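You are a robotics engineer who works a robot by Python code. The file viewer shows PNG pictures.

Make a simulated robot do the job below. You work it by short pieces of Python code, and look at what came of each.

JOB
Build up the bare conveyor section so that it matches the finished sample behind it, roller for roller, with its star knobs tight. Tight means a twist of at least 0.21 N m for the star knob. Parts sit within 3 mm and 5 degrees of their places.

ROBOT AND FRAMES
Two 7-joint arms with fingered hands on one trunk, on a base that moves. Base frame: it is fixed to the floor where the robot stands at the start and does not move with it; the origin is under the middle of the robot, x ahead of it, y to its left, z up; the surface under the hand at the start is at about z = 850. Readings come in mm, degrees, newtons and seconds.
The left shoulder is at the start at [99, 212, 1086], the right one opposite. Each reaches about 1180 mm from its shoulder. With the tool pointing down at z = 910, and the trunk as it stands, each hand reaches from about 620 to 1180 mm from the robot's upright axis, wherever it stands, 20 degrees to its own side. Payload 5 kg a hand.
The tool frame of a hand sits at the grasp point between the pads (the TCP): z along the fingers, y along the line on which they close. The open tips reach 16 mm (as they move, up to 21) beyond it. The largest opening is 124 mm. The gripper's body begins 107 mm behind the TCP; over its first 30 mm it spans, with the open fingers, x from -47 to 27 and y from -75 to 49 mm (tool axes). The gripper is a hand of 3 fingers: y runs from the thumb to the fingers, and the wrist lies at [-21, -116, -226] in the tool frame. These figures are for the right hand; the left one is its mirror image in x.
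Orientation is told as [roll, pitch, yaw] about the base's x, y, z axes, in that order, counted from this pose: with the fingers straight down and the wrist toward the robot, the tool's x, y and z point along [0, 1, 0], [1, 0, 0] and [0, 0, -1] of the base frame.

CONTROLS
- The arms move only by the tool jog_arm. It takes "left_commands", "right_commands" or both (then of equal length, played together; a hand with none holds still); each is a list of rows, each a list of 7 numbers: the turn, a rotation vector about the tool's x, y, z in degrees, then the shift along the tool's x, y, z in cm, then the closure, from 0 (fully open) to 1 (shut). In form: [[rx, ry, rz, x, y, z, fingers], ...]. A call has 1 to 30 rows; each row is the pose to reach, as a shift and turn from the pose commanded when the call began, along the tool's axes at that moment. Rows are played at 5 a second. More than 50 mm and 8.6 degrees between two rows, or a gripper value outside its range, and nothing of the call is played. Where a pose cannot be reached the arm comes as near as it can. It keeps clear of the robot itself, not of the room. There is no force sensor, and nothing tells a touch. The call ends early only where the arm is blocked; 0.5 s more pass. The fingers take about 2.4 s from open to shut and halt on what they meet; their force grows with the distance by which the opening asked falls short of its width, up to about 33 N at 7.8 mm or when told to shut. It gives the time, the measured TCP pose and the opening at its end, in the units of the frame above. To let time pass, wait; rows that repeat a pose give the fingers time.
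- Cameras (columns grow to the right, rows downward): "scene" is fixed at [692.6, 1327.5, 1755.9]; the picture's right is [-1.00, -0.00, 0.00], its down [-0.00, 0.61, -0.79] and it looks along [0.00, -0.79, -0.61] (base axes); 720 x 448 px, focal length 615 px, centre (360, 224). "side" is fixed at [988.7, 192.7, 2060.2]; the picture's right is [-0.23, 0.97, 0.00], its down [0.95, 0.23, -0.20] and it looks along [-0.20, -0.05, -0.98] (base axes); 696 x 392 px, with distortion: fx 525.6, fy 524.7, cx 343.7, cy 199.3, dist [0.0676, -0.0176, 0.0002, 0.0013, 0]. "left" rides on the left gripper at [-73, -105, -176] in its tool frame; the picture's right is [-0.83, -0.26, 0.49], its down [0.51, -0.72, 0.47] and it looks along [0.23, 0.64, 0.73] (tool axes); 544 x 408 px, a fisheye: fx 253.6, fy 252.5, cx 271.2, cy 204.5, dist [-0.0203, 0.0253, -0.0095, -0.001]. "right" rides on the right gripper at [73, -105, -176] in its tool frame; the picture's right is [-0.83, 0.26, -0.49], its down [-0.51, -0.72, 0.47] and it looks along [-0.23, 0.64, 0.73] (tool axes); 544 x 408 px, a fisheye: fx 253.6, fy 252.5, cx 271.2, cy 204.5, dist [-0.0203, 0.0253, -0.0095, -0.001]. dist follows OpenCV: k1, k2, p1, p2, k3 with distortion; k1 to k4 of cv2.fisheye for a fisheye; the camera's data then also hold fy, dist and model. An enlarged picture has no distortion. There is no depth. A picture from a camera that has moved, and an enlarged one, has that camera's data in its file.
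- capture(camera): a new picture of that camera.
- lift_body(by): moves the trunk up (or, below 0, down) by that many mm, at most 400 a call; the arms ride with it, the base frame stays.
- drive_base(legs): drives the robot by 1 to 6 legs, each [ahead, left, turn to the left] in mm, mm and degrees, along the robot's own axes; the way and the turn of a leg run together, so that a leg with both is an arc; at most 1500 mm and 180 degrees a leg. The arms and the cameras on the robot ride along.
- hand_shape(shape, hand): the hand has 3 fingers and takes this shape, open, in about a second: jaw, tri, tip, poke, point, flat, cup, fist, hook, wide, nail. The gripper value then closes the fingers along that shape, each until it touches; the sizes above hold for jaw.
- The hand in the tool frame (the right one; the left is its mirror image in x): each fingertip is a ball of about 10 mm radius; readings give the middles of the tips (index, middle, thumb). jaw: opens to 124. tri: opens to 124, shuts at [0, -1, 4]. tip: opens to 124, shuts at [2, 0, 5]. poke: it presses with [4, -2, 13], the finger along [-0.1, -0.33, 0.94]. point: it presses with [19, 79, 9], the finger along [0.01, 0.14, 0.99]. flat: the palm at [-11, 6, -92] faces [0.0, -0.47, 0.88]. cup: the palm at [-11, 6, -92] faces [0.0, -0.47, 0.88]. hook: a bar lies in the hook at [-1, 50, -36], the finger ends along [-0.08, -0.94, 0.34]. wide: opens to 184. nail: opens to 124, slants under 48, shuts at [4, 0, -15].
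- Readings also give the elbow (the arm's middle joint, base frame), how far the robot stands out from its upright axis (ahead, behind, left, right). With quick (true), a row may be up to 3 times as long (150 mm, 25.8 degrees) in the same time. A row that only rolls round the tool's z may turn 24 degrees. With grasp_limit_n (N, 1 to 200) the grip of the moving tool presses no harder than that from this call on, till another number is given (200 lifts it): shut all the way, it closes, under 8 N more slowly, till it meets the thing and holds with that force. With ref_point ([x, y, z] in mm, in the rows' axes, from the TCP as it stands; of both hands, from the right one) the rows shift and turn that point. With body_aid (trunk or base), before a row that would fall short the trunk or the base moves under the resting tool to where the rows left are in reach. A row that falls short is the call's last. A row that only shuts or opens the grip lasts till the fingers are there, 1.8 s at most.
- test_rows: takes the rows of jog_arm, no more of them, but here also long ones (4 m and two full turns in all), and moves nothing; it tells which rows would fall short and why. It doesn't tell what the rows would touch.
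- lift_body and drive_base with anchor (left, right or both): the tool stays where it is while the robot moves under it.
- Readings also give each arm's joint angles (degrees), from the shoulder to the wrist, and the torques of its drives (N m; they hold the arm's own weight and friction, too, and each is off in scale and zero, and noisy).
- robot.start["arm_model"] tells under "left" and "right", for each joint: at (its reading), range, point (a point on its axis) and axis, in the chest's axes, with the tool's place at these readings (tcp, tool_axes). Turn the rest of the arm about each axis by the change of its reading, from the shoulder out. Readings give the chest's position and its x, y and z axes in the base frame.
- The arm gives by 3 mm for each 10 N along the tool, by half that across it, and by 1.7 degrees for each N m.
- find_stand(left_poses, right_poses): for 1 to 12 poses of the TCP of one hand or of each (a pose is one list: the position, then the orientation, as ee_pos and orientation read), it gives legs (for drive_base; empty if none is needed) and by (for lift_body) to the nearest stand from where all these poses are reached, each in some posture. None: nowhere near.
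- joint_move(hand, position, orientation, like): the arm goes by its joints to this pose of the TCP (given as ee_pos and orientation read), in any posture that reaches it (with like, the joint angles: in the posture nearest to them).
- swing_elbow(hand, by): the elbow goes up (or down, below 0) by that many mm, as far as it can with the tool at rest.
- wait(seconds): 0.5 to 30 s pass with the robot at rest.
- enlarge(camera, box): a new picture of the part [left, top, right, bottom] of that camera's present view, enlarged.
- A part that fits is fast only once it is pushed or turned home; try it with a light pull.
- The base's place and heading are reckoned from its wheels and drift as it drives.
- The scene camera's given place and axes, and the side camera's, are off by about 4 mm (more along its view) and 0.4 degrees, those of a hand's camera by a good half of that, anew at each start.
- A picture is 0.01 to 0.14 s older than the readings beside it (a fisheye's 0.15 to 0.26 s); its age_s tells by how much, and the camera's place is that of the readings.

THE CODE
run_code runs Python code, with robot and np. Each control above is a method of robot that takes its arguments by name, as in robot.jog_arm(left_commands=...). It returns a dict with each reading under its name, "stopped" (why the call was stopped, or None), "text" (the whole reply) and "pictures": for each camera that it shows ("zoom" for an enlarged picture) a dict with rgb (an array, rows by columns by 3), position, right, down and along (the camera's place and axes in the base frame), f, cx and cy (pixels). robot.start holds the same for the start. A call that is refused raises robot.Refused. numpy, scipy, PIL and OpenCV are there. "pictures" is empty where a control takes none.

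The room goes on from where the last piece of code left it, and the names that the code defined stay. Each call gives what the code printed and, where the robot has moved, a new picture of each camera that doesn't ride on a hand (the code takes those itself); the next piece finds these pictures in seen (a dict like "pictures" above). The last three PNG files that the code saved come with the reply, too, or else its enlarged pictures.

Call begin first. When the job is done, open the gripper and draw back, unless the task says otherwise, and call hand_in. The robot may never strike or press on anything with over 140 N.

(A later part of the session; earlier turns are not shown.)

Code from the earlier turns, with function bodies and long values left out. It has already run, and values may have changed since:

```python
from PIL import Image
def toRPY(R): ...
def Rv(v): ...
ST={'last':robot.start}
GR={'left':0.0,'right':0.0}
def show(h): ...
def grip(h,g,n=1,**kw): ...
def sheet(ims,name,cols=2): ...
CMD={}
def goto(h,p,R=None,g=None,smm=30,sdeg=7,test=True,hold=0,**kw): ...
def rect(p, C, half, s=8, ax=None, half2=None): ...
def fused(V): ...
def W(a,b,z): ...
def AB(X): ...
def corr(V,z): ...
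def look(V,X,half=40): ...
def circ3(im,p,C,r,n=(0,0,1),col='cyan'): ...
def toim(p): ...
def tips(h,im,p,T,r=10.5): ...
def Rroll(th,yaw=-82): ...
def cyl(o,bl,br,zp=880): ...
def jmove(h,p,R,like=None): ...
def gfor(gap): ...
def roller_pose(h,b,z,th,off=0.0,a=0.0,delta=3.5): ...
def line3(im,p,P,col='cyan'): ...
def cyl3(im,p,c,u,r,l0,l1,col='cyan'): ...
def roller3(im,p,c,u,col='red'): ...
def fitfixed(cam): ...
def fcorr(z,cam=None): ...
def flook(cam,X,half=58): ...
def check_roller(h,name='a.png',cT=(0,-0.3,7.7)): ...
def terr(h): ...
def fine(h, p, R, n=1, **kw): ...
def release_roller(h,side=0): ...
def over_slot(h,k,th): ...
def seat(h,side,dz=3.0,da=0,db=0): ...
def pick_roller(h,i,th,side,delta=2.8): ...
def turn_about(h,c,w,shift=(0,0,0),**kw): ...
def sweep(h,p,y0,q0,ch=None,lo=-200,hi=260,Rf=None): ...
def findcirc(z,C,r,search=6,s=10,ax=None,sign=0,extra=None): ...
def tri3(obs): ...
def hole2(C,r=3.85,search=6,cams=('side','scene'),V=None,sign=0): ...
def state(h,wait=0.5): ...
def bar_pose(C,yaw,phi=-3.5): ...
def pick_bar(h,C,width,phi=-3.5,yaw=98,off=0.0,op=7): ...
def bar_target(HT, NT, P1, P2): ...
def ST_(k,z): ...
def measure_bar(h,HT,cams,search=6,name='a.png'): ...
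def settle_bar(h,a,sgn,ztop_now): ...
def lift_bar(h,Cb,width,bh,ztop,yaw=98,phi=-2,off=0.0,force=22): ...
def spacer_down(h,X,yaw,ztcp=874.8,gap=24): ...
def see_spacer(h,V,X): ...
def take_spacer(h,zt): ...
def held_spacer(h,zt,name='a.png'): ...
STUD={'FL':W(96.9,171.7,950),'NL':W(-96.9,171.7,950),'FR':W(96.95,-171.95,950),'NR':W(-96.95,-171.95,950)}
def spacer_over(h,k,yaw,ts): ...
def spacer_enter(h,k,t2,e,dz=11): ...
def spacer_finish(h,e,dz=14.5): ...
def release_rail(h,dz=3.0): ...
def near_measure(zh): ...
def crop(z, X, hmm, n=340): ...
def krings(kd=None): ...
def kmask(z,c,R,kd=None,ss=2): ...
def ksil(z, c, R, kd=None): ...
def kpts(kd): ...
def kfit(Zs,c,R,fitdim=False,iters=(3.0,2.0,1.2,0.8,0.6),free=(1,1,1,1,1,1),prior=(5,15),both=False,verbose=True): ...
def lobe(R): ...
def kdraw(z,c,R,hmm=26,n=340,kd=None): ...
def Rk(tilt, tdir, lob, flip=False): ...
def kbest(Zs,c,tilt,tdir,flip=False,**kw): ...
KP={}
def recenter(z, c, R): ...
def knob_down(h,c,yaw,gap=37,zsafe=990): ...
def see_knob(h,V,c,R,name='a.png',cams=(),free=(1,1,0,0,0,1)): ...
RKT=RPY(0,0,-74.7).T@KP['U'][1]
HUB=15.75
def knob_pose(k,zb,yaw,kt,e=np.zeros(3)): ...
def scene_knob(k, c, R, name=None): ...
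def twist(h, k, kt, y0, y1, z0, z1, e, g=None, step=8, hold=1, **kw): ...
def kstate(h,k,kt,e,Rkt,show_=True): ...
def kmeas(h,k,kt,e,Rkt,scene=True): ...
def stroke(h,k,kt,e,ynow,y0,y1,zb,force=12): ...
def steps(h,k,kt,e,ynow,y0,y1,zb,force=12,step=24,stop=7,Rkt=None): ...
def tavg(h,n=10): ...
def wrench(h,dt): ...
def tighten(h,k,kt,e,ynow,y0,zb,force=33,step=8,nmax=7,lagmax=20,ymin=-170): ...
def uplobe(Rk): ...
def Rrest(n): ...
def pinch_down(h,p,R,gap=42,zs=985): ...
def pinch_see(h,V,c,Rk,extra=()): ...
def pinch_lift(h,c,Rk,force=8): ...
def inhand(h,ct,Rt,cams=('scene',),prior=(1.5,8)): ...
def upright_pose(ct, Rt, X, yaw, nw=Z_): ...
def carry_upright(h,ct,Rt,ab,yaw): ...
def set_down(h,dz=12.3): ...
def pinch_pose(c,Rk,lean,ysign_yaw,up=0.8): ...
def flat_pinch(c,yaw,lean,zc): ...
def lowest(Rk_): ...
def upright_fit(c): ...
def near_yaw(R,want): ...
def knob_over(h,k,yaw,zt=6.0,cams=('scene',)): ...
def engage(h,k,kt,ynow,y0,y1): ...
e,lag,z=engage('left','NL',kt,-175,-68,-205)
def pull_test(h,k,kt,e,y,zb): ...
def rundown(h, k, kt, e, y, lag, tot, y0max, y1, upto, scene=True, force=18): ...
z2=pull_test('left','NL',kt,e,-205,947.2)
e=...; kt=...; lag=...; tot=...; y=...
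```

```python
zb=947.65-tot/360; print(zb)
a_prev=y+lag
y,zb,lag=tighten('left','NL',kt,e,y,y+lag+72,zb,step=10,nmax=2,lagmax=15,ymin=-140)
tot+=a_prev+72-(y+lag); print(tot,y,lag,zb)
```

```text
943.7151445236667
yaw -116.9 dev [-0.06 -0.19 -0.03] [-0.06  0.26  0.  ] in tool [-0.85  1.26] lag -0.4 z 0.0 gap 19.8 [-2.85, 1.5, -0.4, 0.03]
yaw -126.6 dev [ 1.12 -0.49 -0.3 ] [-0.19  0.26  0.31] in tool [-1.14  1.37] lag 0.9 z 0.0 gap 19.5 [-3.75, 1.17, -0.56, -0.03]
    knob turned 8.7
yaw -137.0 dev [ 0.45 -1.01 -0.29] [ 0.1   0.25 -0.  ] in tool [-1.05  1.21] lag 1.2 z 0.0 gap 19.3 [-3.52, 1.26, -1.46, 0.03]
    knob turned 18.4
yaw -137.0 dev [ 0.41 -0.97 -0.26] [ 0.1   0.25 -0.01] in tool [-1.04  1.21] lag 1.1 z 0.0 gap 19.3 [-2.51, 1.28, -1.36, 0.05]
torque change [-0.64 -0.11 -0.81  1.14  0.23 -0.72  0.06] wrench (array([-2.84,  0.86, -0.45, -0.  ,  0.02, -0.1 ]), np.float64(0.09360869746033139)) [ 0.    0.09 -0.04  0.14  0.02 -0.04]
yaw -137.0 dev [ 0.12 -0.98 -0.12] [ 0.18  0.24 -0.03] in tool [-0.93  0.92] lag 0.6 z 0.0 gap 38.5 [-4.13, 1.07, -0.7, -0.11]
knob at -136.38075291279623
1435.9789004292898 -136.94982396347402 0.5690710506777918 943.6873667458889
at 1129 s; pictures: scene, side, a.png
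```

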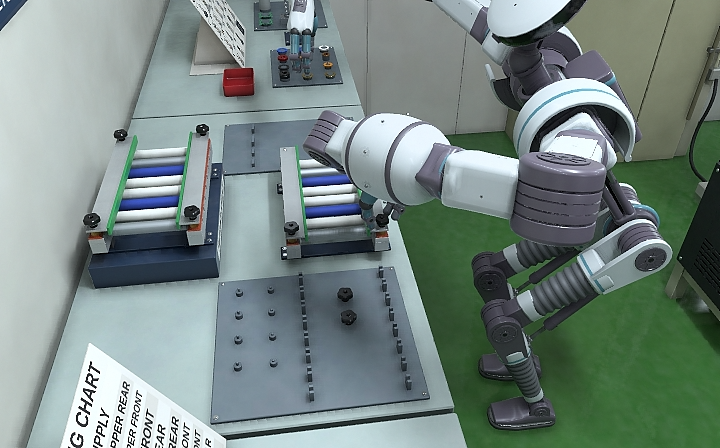

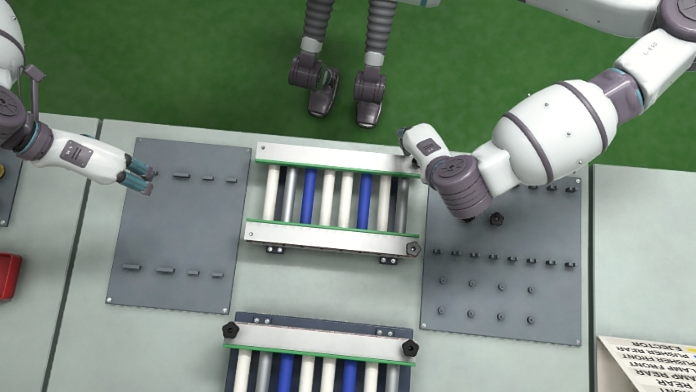

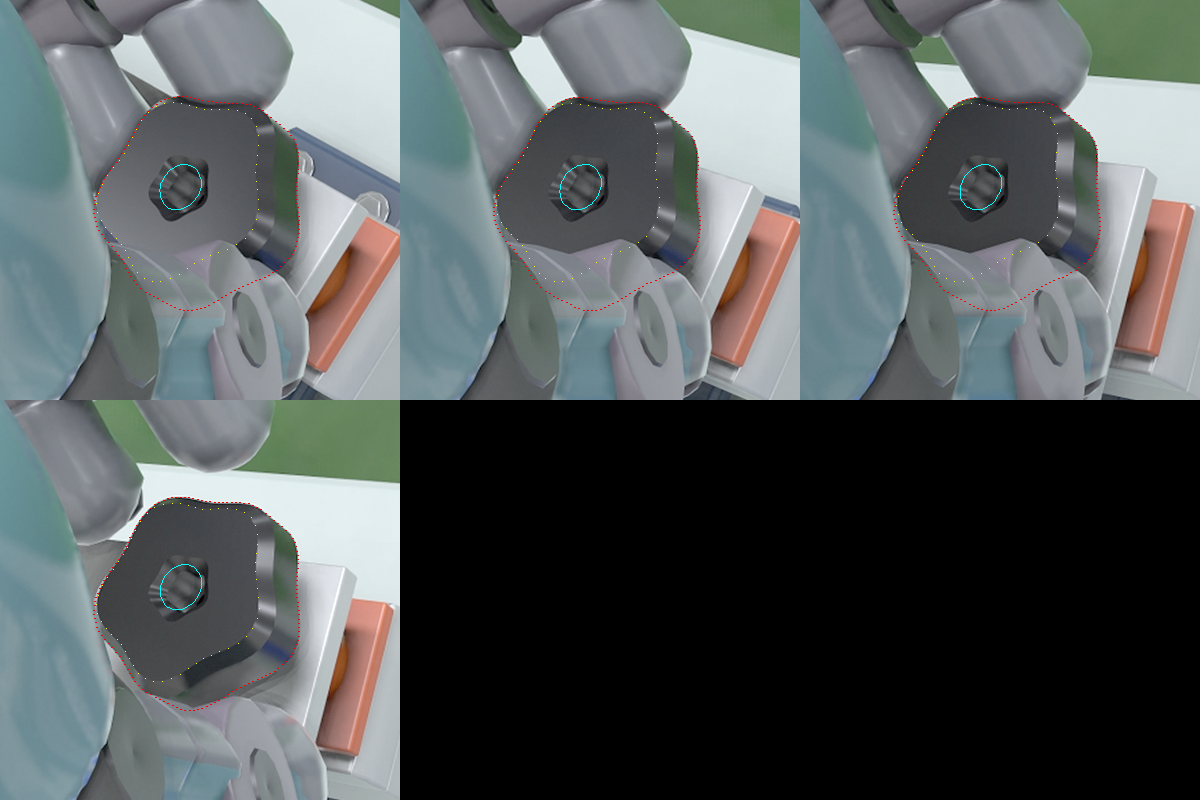

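```python
a_prev=y+lag
y,zb,lag=tighten('left','NL',kt,e,y,y+lag+72,zb,step=18,nmax=4,lagmax=12,ymin=-140)
tot+=a_prev+72-(y+lag); print(tot,y,lag,zb)
```

```text
yaw -64.3 dev [ 0.18 -0.56  0.49] [-0.09 -0.13  0.07] in tool [ 0.02 -0.04] lag 0.4 z 0.0 gap 21.0 [-3.05, 0.24, 0.46, -0.09]
yaw -82.2 dev [-0.07 -0.6   0.91] [-0.24  0.17  0.21] in tool [ 0.01 -0.1 ] lag 2.6 z 0.0 gap 18.9 [-3.22, 0.66, 0.57, -0.03]
    knob turned 15.8
yaw -100.1 dev [ 0.39 -0.51  1.  ] [-0.19 -0.02  0.26] in tool [-0.35 -0.03] lag 3.6 z 0.0 gap 18.5 [-4.01, 0.64, 0.5, -0.14]
    knob turned 32.8
yaw -117.9 dev [-0.19 -0.72  0.4 ] [-0.19 -0.1   0.43] in tool [-0.29  0.22] lag 3.4 z 0.0 gap 18.4 [-5.14, 0.54, 0.25, -0.3]
    knob turned 51.0
yaw -136.0 dev [-0.5  -0.04  0.29] [0.07 0.12 0.38] in tool [0.02 0.32] lag 2.9 z 0.0 gap 18.4 [-5.3, 0.51, -0.32, -0.28]
    knob turned 69.5
yaw -136.0 dev [-0.49 -0.03  0.32] [0.07 0.12 0.38] in tool [0.02 0.3 ] lag 2.7 z 0.0 gap 18.4 [-6.08, 0.49, -0.38, -0.18]
torque change [ 0.71  0.87  0.43 -0.85 -0.51  0.32 -0.23] wrench (array([ 2.6 ,  0.03,  0.16,  0.08, -0.02, -0.2 ]), np.float64(0.09343689167275841)) [-0.34 -0.24 -0.34 -0.27 -0.28 -0.24]
yaw -136.3 dev [-0.25  0.72  0.76] [ 0.18 -0.02  0.07] in tool [-0.59  1.07] lag 2.9 z 0.0 gap 38.6 [-4.3, 1.1, -0.73, -0.04]
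knob at -133.47467385004106
1505.0728213665345 -136.38075291279623 2.9060790627551683 943.587366745889
at 1153 s; pictures: scene, side, a.png
```

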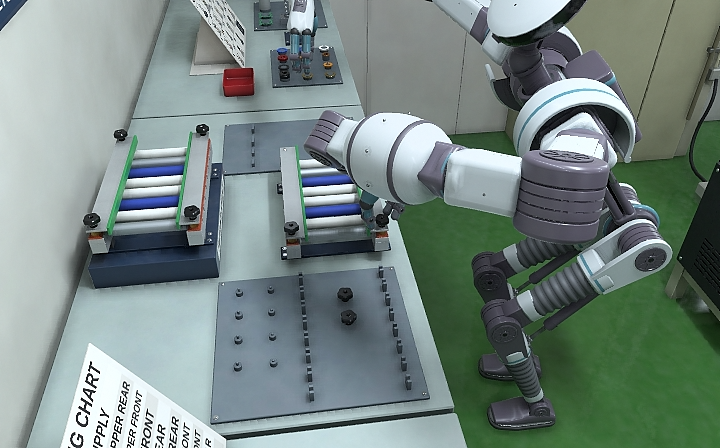

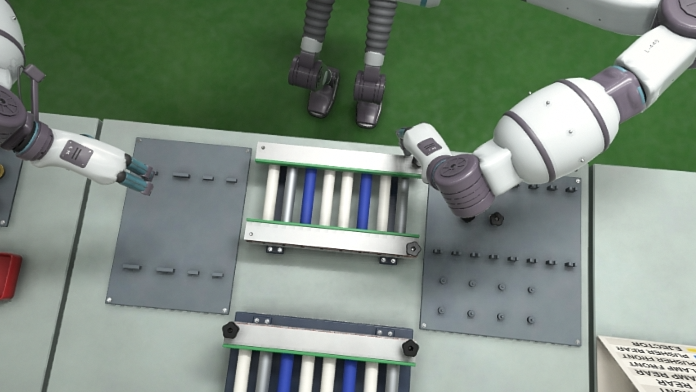

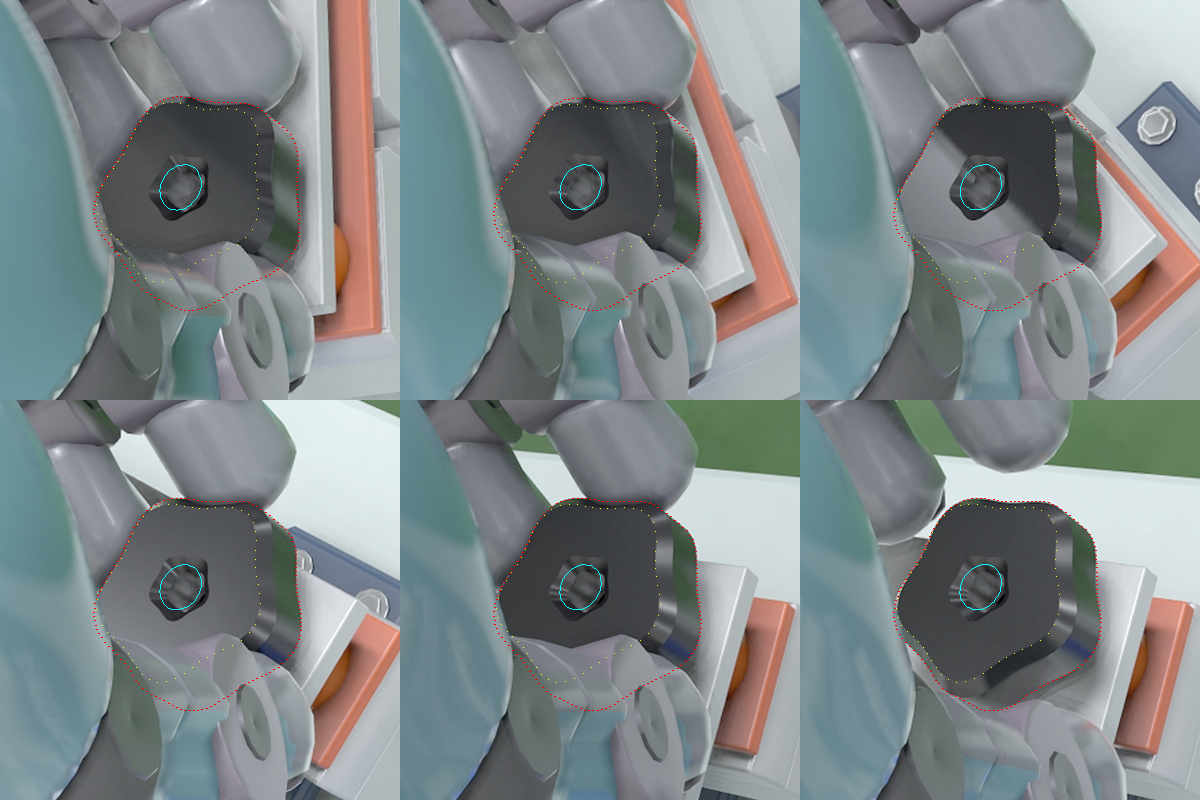

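```python
a_prev=y+lag
y,zb,lag=tighten('left','NL',kt,e,y,y+lag+72,zb,step=12,nmax=6,lagmax=13,ymin=-140)
tot+=a_prev+72-(y+lag); print(tot,y,lag,zb)
```

```text
yaw -61.5 dev [-0.09  0.3   0.14] [-0.16  0.04  0.  ] in tool [0.05 0.96] lag 0.5 z 0.0 gap 22.1 [-3.35, 0.53, 0.88, -0.05]
yaw -73.1 dev [0.35 1.18 0.28] [-0.17 -0.13  0.37] in tool [-0.51  1.43] lag 8.4 z 0.0 gap 21.0 [-0.9, 1.09, 0.35, 0.05]
    knob turned 4.1
yaw -85.3 dev [ 0.35 -0.41 -0.03] [-0.35 -0.19  0.17] in tool [-0.22  1.12] lag 8.1 z 0.0 gap 20.9 [-2.03, 1.3, 0.86, -0.1]
    knob turned 16.4
yaw -97.2 dev [-0.36 -0.84  0.17] [-0.27 -0.08  0.31] in tool [0.24 1.19] lag 6.9 z 0.0 gap 20.9 [-2.81, 0.93, 0.49, -0.21]
    knob turned 29.6
yaw -109.2 dev [-0.68 -0.22  0.25] [-0.15 -0.19  0.28] in tool [0.33 1.02] lag 5.4 z 0.0 gap 20.3 [-3.38, 1.19, 0.95, -0.38]
    knob turned 43.1
yaw -120.9 dev [-0.4   0.18  0.09] [-0.27 -0.12  0.59] in tool [0.28 1.12] lag 5.4 z 0.0 gap 20.4 [-3.37, 1.41, 0.49, -0.41]
    knob turned 55.1
yaw -133.1 dev [0.28 0.15 0.36] [-0.09  0.3   0.34] in tool [0.29 1.18] lag 5.9 z 0.0 gap 20.4 [-3.53, 1.51, 0.12, -0.44]
    knob turned 66.7
yaw -133.1 dev [0.12 0.39 0.11] [-0.09  0.34  0.35] in tool [0.42 1.26] lag 5.2 z 0.0 gap 20.5 [-3.42, 1.53, 0.26, -0.48]
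torque change [ 0.2   0.94  1.35  0.2   0.43  0.86 -0.46] wrench (array([ 2.1 , -4.25,  0.27, -0.02,  0.01, -0.37]), np.float64(0.09463053169185096)) [-0.46 -0.45 -0.44 -0.51 -0.59 -0.4 ]
yaw -133.6 dev [ 1.12 -0.55  0.04] [ 0.01  0.31 -0.08] in tool [-0.95  0.93] lag 6.3 z 0.0 gap 39.9 [-3.73, 1.04, -0.63, -0.04]
knob at -127.13723529443195
1570.7353828109253 -133.47467385004106 6.337438555609111 943.4873667458891
at 1177 s; pictures: scene, side, a.png
```

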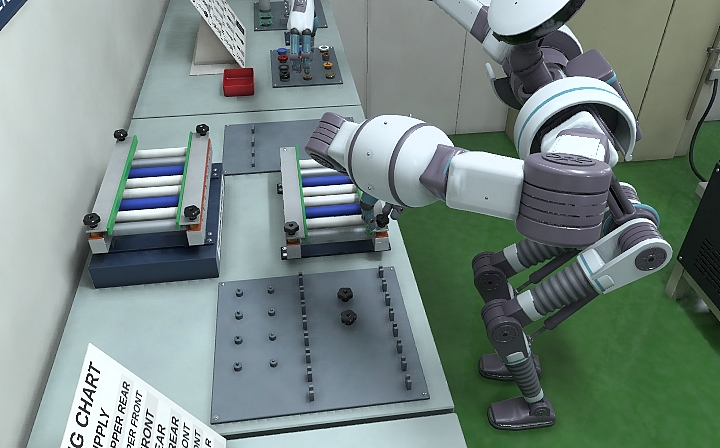

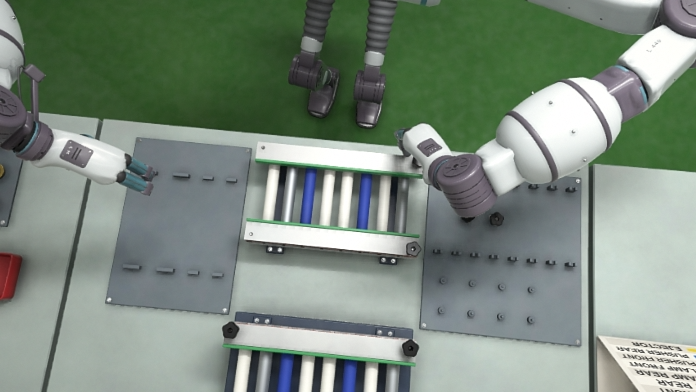

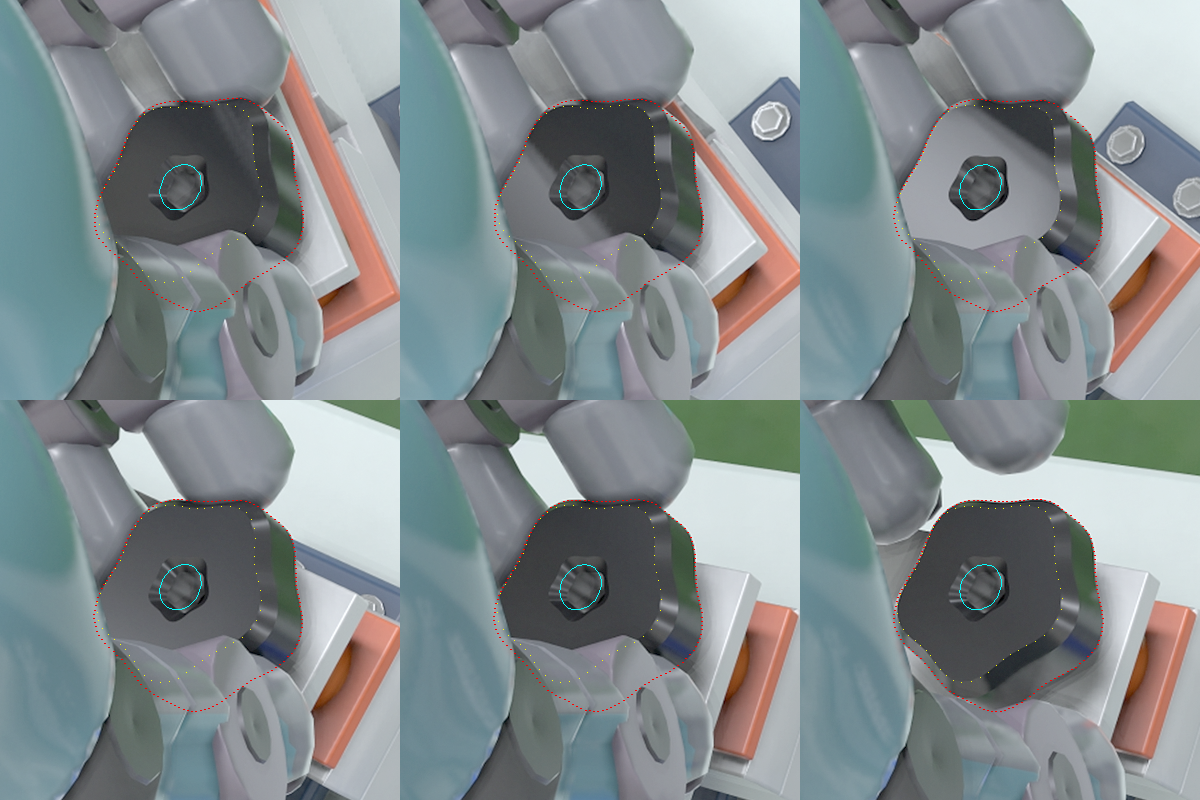

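```python
a_prev=y+lag
y,zb,lag=tighten('left','NL',kt,e,y,y+lag,zb+0.1,step=8,nmax=2,lagmax=13,ymin=-146)
tot+=a_prev-(y+lag); print(tot,y,lag,zb)
a_prev=y+lag
y,zb,lag=tighten('left','NL',kt,e,y,y+lag+72,zb-0.1,step=9,nmax=8,lagmax=13.5,ymin=-140)
tot+=a_prev+72-(y+lag); print(tot,y,lag,zb)
```

```text
yaw -127.1 dev [ 1.   -0.32 -0.55] [-0.16 -0.01  0.07] in tool [-0.84  1.7 ] lag 0.7 z 0.0 gap 21.8 [-2.55, 1.63, -0.67, 0.05]
yaw -134.9 dev [ 1.25 -0.32 -0.81] [-0.14  0.02  0.23] in tool [-1.81  1.44] lag 7.6 z 0.0 gap 21.6 [-2.25, 1.53, -1.31, 0.04]
    knob turned 1.1
yaw -142.5 dev [ 1.84 -1.7   0.01] [ 0.08 -0.05  0.6 ] in tool [-2.5   1.13] lag 11.9 z 0.0 gap 21.1 [-3.1, 1.16, -2.08, 0.0]
    knob turned 4.9
yaw -142.5 dev [ 0.68 -0.77 -0.87] [ 0.03 -0.01  0.63] in tool [-1.36  1.29] lag 7.1 z 0.0 gap 20.6 [-2.05, 1.43, -1.37, -0.19]
torque change [-0.22 -0.21 -0.35  1.73  0.29 -0.83 -0.13] wrench (array([-3.25,  0.54,  0.15,  0.  , -0.03, -0.33]), np.float64(0.09199638531102265)) [-0.16 -0.13 -0.1  -0.18 -0.17 -0.25]
yaw -143.2 dev [ 0.55 -0.94 -0.15] [ 0.13 -0.07 -0.04] in tool [-1.04  0.8 ] lag 8.8 z 0.0 gap 38.1 [-3.77, 1.07, -0.75, 0.03]
knob at -134.34412929853298
1577.9422768150264 -143.13723529443195 8.79310599589897 943.565144523667
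yaw -62.3 dev [-0.08 -0.26  0.09] [-0.18  0.15  0.06] in tool [0.26 1.33] lag 0.4 z 0.0 gap 22.0 [-2.62, 0.54, 1.19, 0.03]
yaw -71.1 dev [1.02 0.33 0.74] [-0.28  0.09  0.23] in tool [-0.84  1.03] lag 9.1 z 0.0 gap 21.0 [-0.44, 1.32, 0.86, 0.14]
    knob turned 0.3
yaw -79.8 dev [ 1.27 -0.04  0.37] [-0.14  0.05  0.5 ] in tool [-0.96  1.28] lag 13.4 z 0.0 gap 21.1 [-1.36, 1.44, 0.41, -0.21]
    knob turned 5.0
yaw -88.4 dev [0.9  0.06 0.57] [-0.22 -0.03  0.93] in tool [-0.63  1.06] lag 12.4 z 0.0 gap 21.1 [-2.26, 1.23, 0.67, -0.37]
    knob turned 15.0
yaw -97.7 dev [0.81 0.18 0.68] [-0.19 -0.06  0.69] in tool [-0.54  1.14] lag 9.4 z 0.0 gap 21.1 [-2.52, 1.38, 0.5, -0.31]
    knob turned 27.0
yaw -106.5 dev [ 0.68 -0.32  0.56] [-0.12  0.24  0.87] in tool [-0.44  1.35] lag 8.7 z 0.0 gap 21.0 [-2.11, 1.54, 0.27, -0.33]
    knob turned 36.7
yaw -116.1 dev [ 1.47 -5.98  2.8 ] [-0.09 -0.19  0.21] in tool [-0.38  1.96] lag 18.7 z 0.0 gap 8.2 [-5.58, -1.42, -3.19, 0.09]
    knob turned 35.7
yaw -115.9 dev [ 2.46 -7.02  4.05] [-0.26 -0.21  0.42] in tool [-0.87  0.96] lag 28.2 z 0.0 gap 3.2 [-5.14, -2.05, -4.4, 0.16]
torque change [-2.98 -2.59 -5.48 -0.78 -3.16 -4.01  0.21] wrench (array([-5.96, 18.21, -5.9 ,  0.08, -0.05, -0.07]), np.float64(0.097738405653766)) [0.22 0.26 0.11 0.22 0.14 0.17]
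yaw -116.3 dev [ 0.19 -0.15  0.35] [0.02 0.04 0.07] in tool [-1.03  0.36] lag 19.4 z 0.0 gap 37.5 [-4.06, 1.08, -0.41, -0.05]
knob at -96.97205920123506
1612.5702067177285 -116.34412929853298 19.37207009729792 943.3901445236667
at 1220 s; pictures: scene, side, a.png
```

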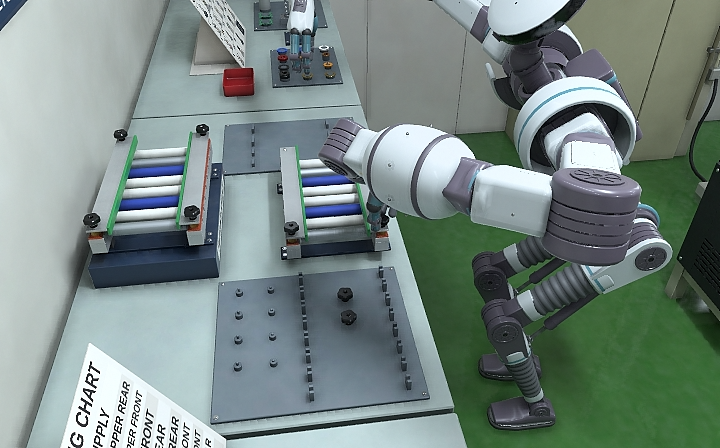

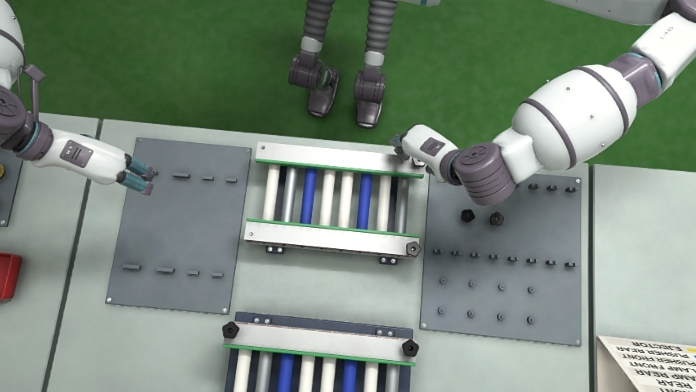

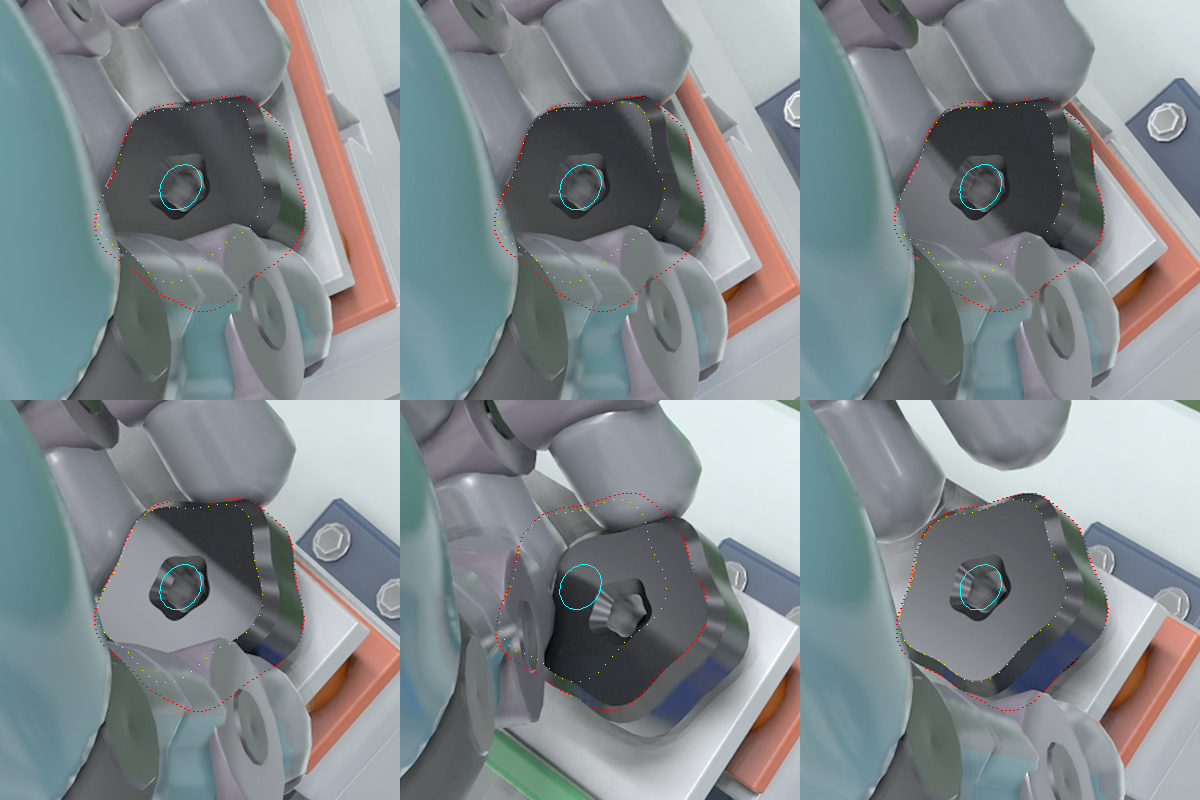

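```python
p,R=CMD['left']; goto('left',p+[0,0,30],R,smm=8); goto('left',p+[0,0,100],R)
goto('left',[640,480,1100],[0,0,-70]); goto('left',[640,680,1100],[0,0,-30])
ims=[]
for k in('NL','FL'):
    X=STUD[k].copy(); X[2]=943.2+HUB
    o,I=upright_fit(X); print(k,AB(o[0])-AB(STUD[k])-[0,0,HUB],lobe(o[1])); ims+=I
for k in('S2','S1'):
    o,I=upright_fit(KP[k][0]); print(k,AB(o[0]),lobe(o[1]),o[0]-KP[k][0]); ims+=I; KP[k]=o
sheet(ims,'a.png',4)
```

```text
fit [-97.01 171.7  958.88] axis [0. 0. 1.] tilt 0.0 lobe 47.3 inl 233 / 280 
NL [-0.11  0.   -6.87] 47.25503952201094
fit [ 96.99 171.72 959.24] axis [0. 0. 1.] tilt 0.0 lobe 30.2 inl 213 / 280 
FL [ 0.09  0.02 -6.51] 30.225729819956143
fit [ -1.04 299.46 874.56] axis [0. 0. 1.] tilt 0.0 lobe 17.9 inl 218 / 280 
S2 [ -1.04 299.46 874.56] 17.947043720853213 [-0.   -0.02 -0.03]
fit [  0.36 364.32 874.64] axis [0. 0. 1.] tilt 0.0 lobe 43.2 inl 217 / 280 
S1 [  0.36 364.32 874.64] 43.17974049597429 [-0.05 -0.01  0.04]
at 1226 s; pictures: scene, side, a.png
```

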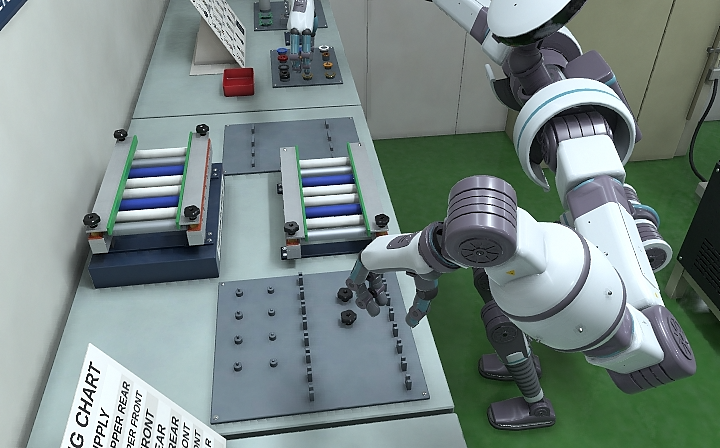

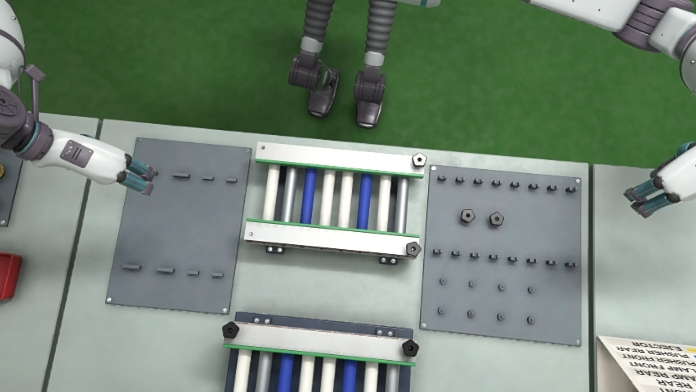

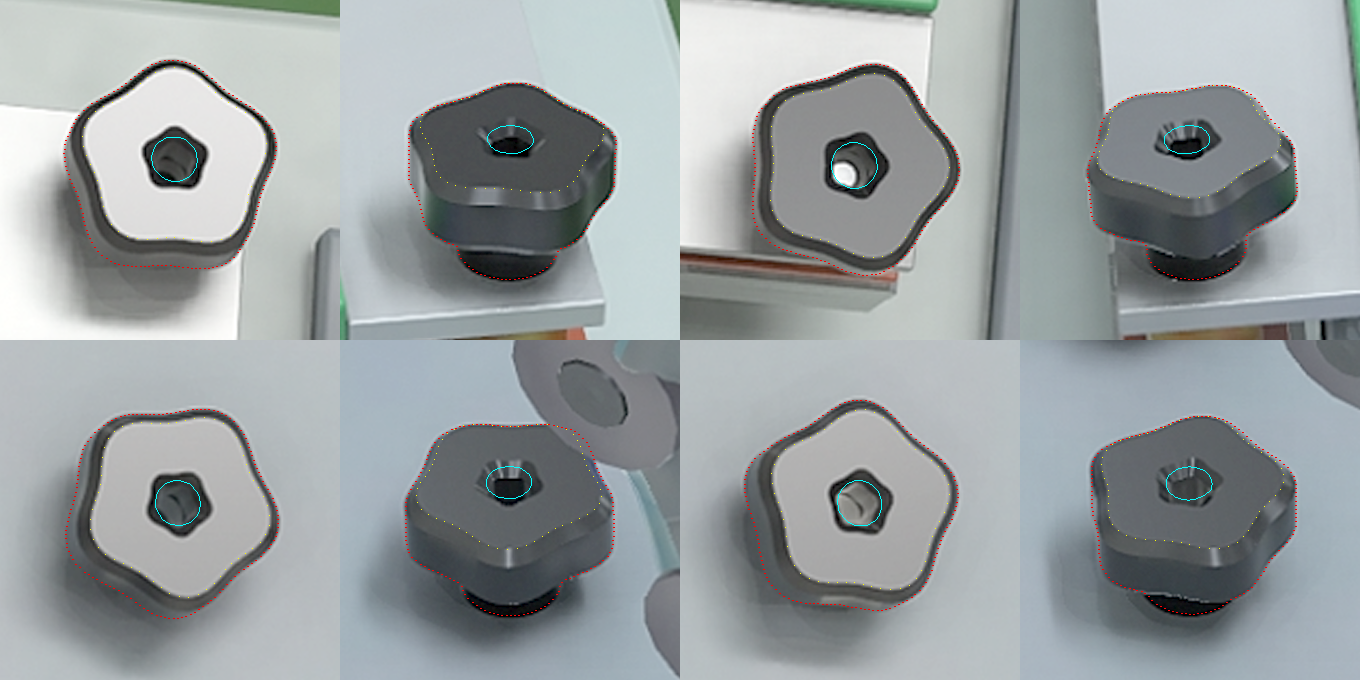

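```python
h='right'; yaw=near_yaw(KP['S2'][1],90); print(yaw, GR[h], ST['last']['right_joint angles'])
goto(h,W(0,0,1080),[0,0,yaw]); goto(h,W(-1,299.5,1060),[0,0,yaw],g=gfor(37)); show(h)
V=knob_down(h,KP['S2'][0],yaw); c1,R1=see_knob(h,V,*KP['S2'],cams=('scene',))
```

```text
89.94704372085322 0.532258064516129 [148.4, 63.0, -96.9, 98.9, 127.9, -75.0, -43.9]
right [720.7, 416.6, 1059.1] [0.2, 0.2, 90.2] gap 35.7 q [147.0, -4.3, -93.7, 83.2, 115.7, -50.8, -4.8] t 1232.6
down: off [-0.72  1.5  -0.73] 35.7 [[12.0, 27.5, 5.0], [-13.5, 27.9, 5.8], [-0.6, -28.8, 3.7]]
fit [ -1.32 300.34 874.56] axis [0. 0. 1.] tilt 0.0 lobe 16.5 inl 92 / 140 
in tool [-0.32  1.34  4.77] lobe vs y -1.2091070989357462
at 1238 s; pictures: scene, side, a.png
```

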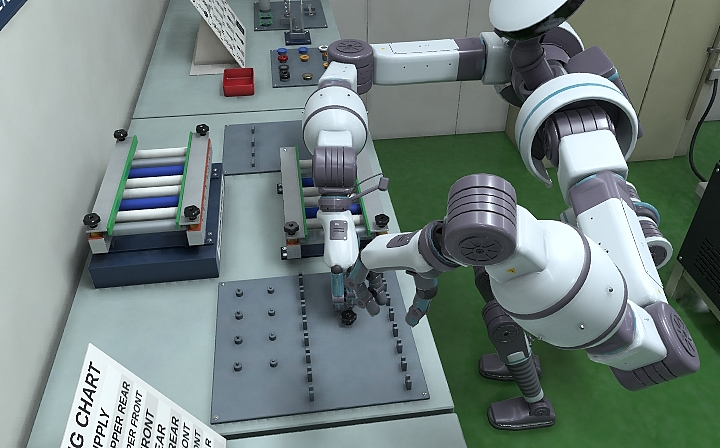

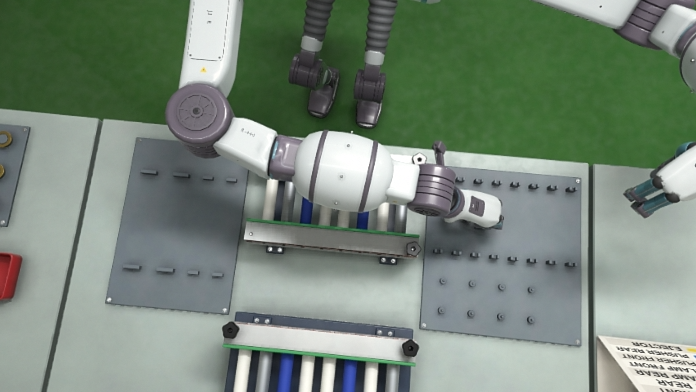

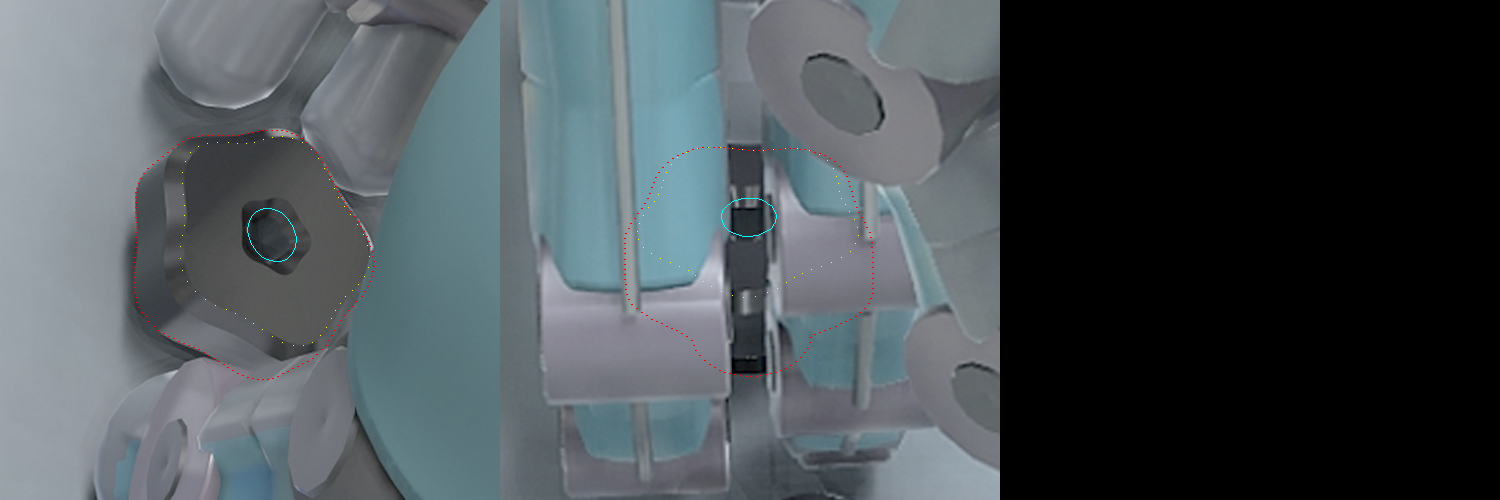

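```python
p,R=CMD[h]; goto(h,p+[0,0,1.0],R,hold=1,test=False)
kt=knob_over('right','FR',172,zt=5.8)
```

```text
26.0 [[11.7, 21.0, 4.5], [-12.7, 21.7, 4.6], [0.1, -23.7, 3.2]]
right [884.3, -38.7, 981.8] [0.4, -0.2, 171.9] gap 24.4 q [127.2, 21.1, -83.8, 71.8, 124.7, -114.7, -110.8] t 1248.7
fit [  97.72 -170.88  977.32] axis [-0.02 -0.01  1.  ] tilt 1.4 lobe 27.0 inl 177 / 280 
in tool [-0.82  1.77  5.75] [ 0.03  0.02 -1.  ]
at 1249 s; pictures: scene, side, a.png
```

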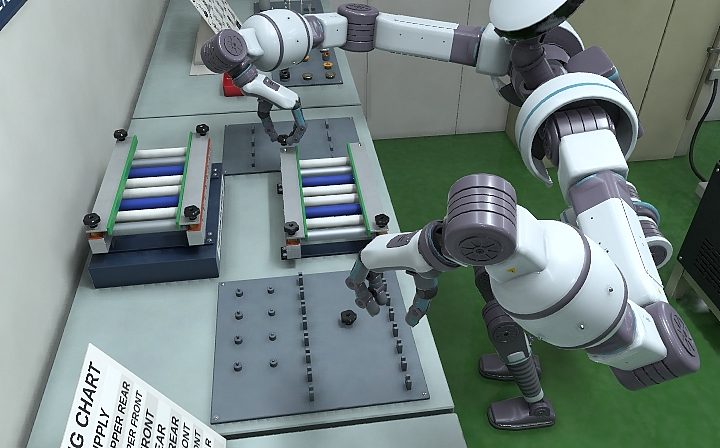

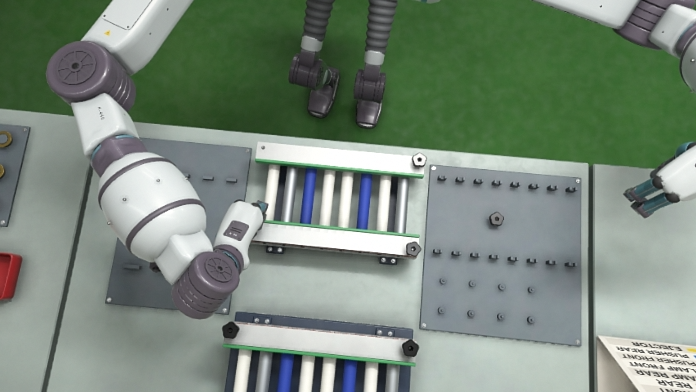

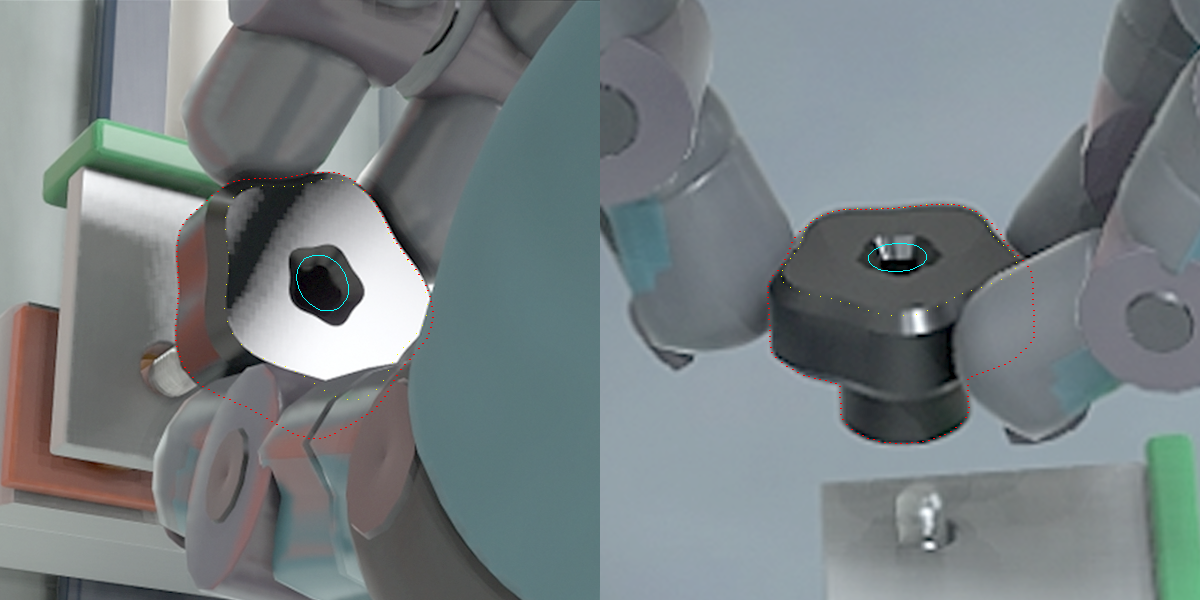

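```python
print(STUD['FR'],AB(STUD['FR']))
```

```text
[882.44 -38.13 950.  ] [  96.95 -171.95  950.  ]
at 1249 s; pictures: none, as the robot has not moved
```

```python
def sdraw(z,X,hmm=16,n=500):
    d=X-z['position']; D=np.linalg.norm(d); d=d/D; e1=np.array(z['right'])-d*(d@z['right']); e1/=np.linalg.norm(e1); e2=np.cross(d,e1)
    a=rect(z,X,hmm,n/2/hmm,(e1,e2)).astype(float); im=Image.fromarray((255*(a/255)**0.8).astype(np.uint8))
    vp={'position':z['position'],'right':e1,'down':e2,'along':d,'f':D*n/2/hmm,'cx':n/2,'cy':n/2}
    circ3(im,vp,np.r_[X[:2],950.],2.2,np.array([0,0,1.]),'cyan'); circ3(im,vp,np.r_[X[:2],943.5],3.0,np.array([0,0,1.]),'red'); return im
V=state(h); X=STUD['FR']-[0,0,3]
sheet([sdraw(look(V,X,25),X),sdraw(flook('scene',X,30),X)],'a.png',2)
```

```text
at 1250 s; pictures: scene, side, a.png
```

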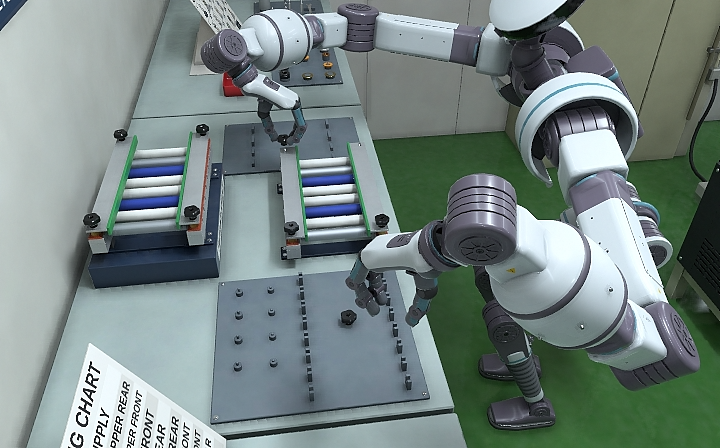

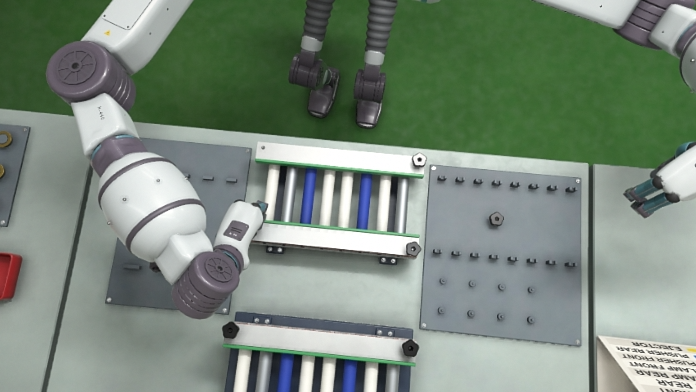

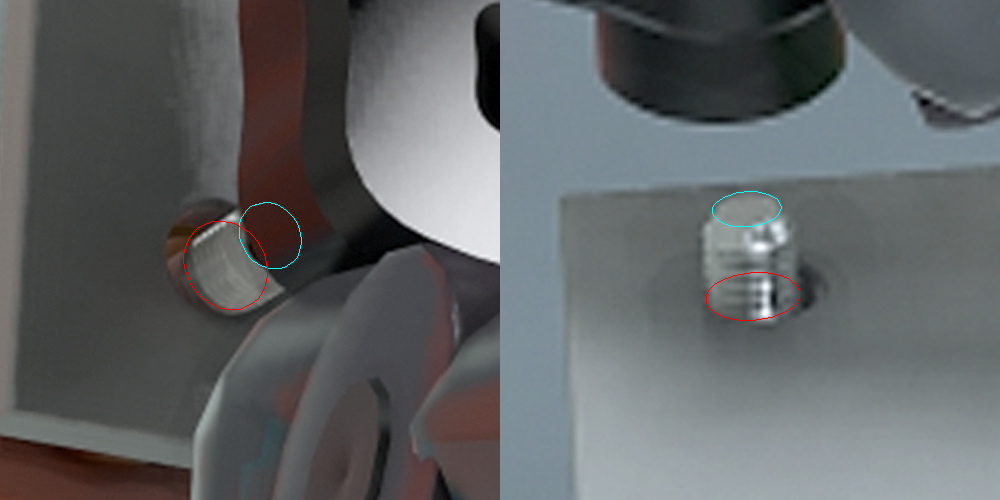

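```python
kt=np.array([-1.1,1.55,5.75])
e,lag,z=engage(h,'FR',kt,172,170,40); y=40; print(e,lag,z)
```

```text
tracking [ 0.97  1.3  -0.3 ]
949.5 dev [0.46 0.02 0.48]
947.5 dev [-0.4   0.63 -0.24]
946 dev [-0.78  0.77  0.63]
yaw 170.3 dev [-0.78  0.77  0.63] [-0.12  0.13  0.3 ] in tool [-1.64  2.16] lag -8.7 z -2.42 gap 24.6 [2.33, 0.89, -0.86, 0.11]
yaw 40.3 dev [ 0.35 -0.81  1.05] [0.27 0.04 0.32] in tool [-0.58  2.22] lag 0.3 z -2.58 gap 24.6 [-1.25, 0.11, 1.12, -0.08]
[ 0.97  1.3  -0.3 ] 0.31285059685103533 -2.575199446624879
at 1264 s; pictures: scene, side, a.png
```

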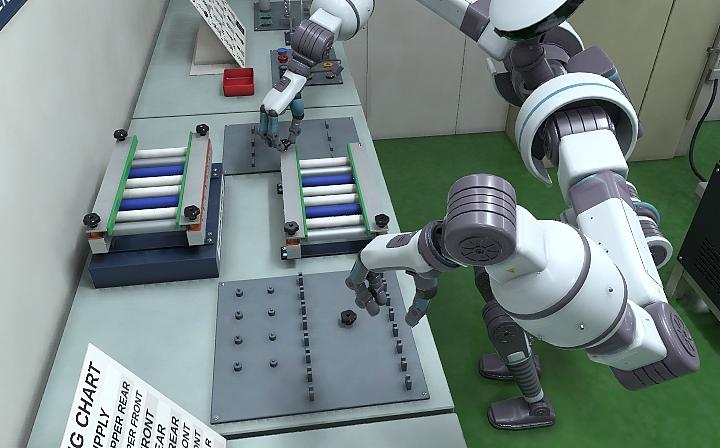

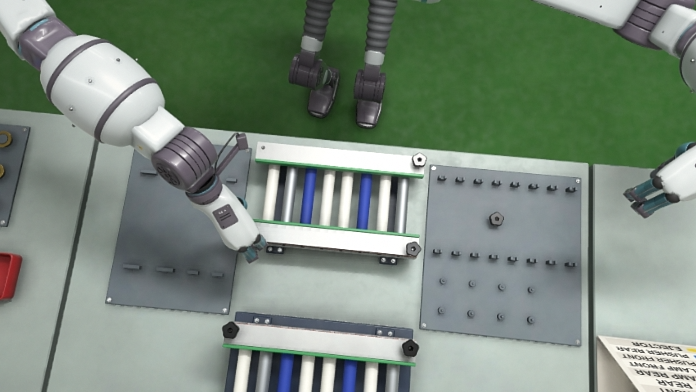

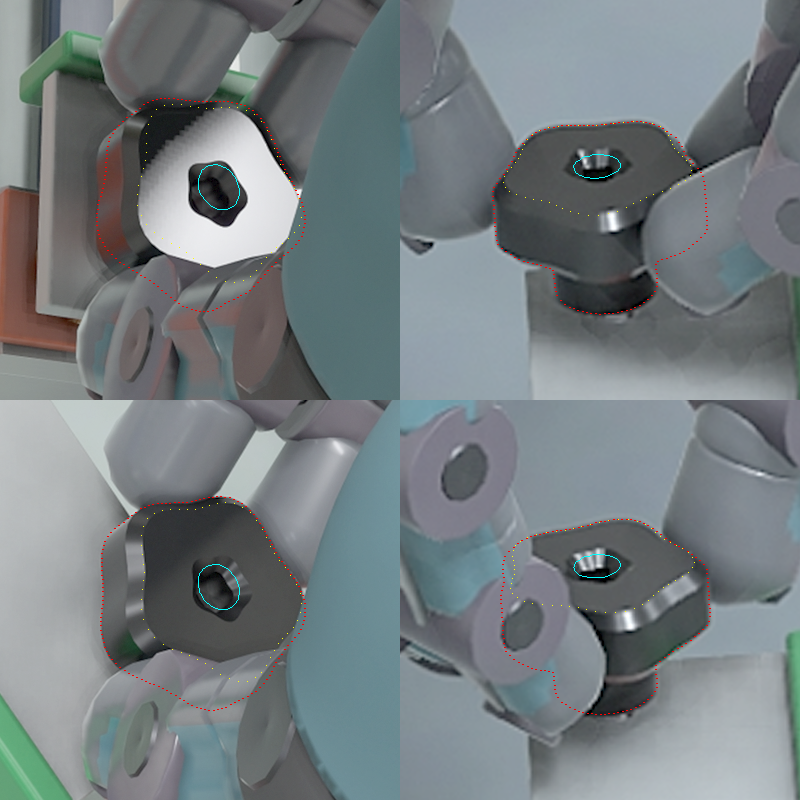

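```python
twist(h,'FR',kt,40,-60,946-130/360,946-230/360,e); y=-60
lag,z,ims=kmeas(h,'FR',kt,e,RKT)
twist(h,'FR',kt,-60,-60.01,946-230/360,947.0,e)
z=pull_test(h,'FR',kt,e,y,947.2); sheet(ims,'a.png')
```

```text
yaw -59.9 dev [-0.95 -0.46  1.23] [-0.48 -0.33  0.09] in tool [0.2  1.61] lag -0.7 z -3.03 gap 24.5 [-2.74, -0.35, -1.08, -0.2]
yaw -59.9 dev [-0.56 -0.41 -0.72] [-0.57 -0.21  0.06] in tool [0.24 1.3 ] lag -0.9 z -3.05 gap 24.4 [-2.76, -1.07, -1.31, -0.04]
at 1269 s; pictures: scene, side, a.png
```

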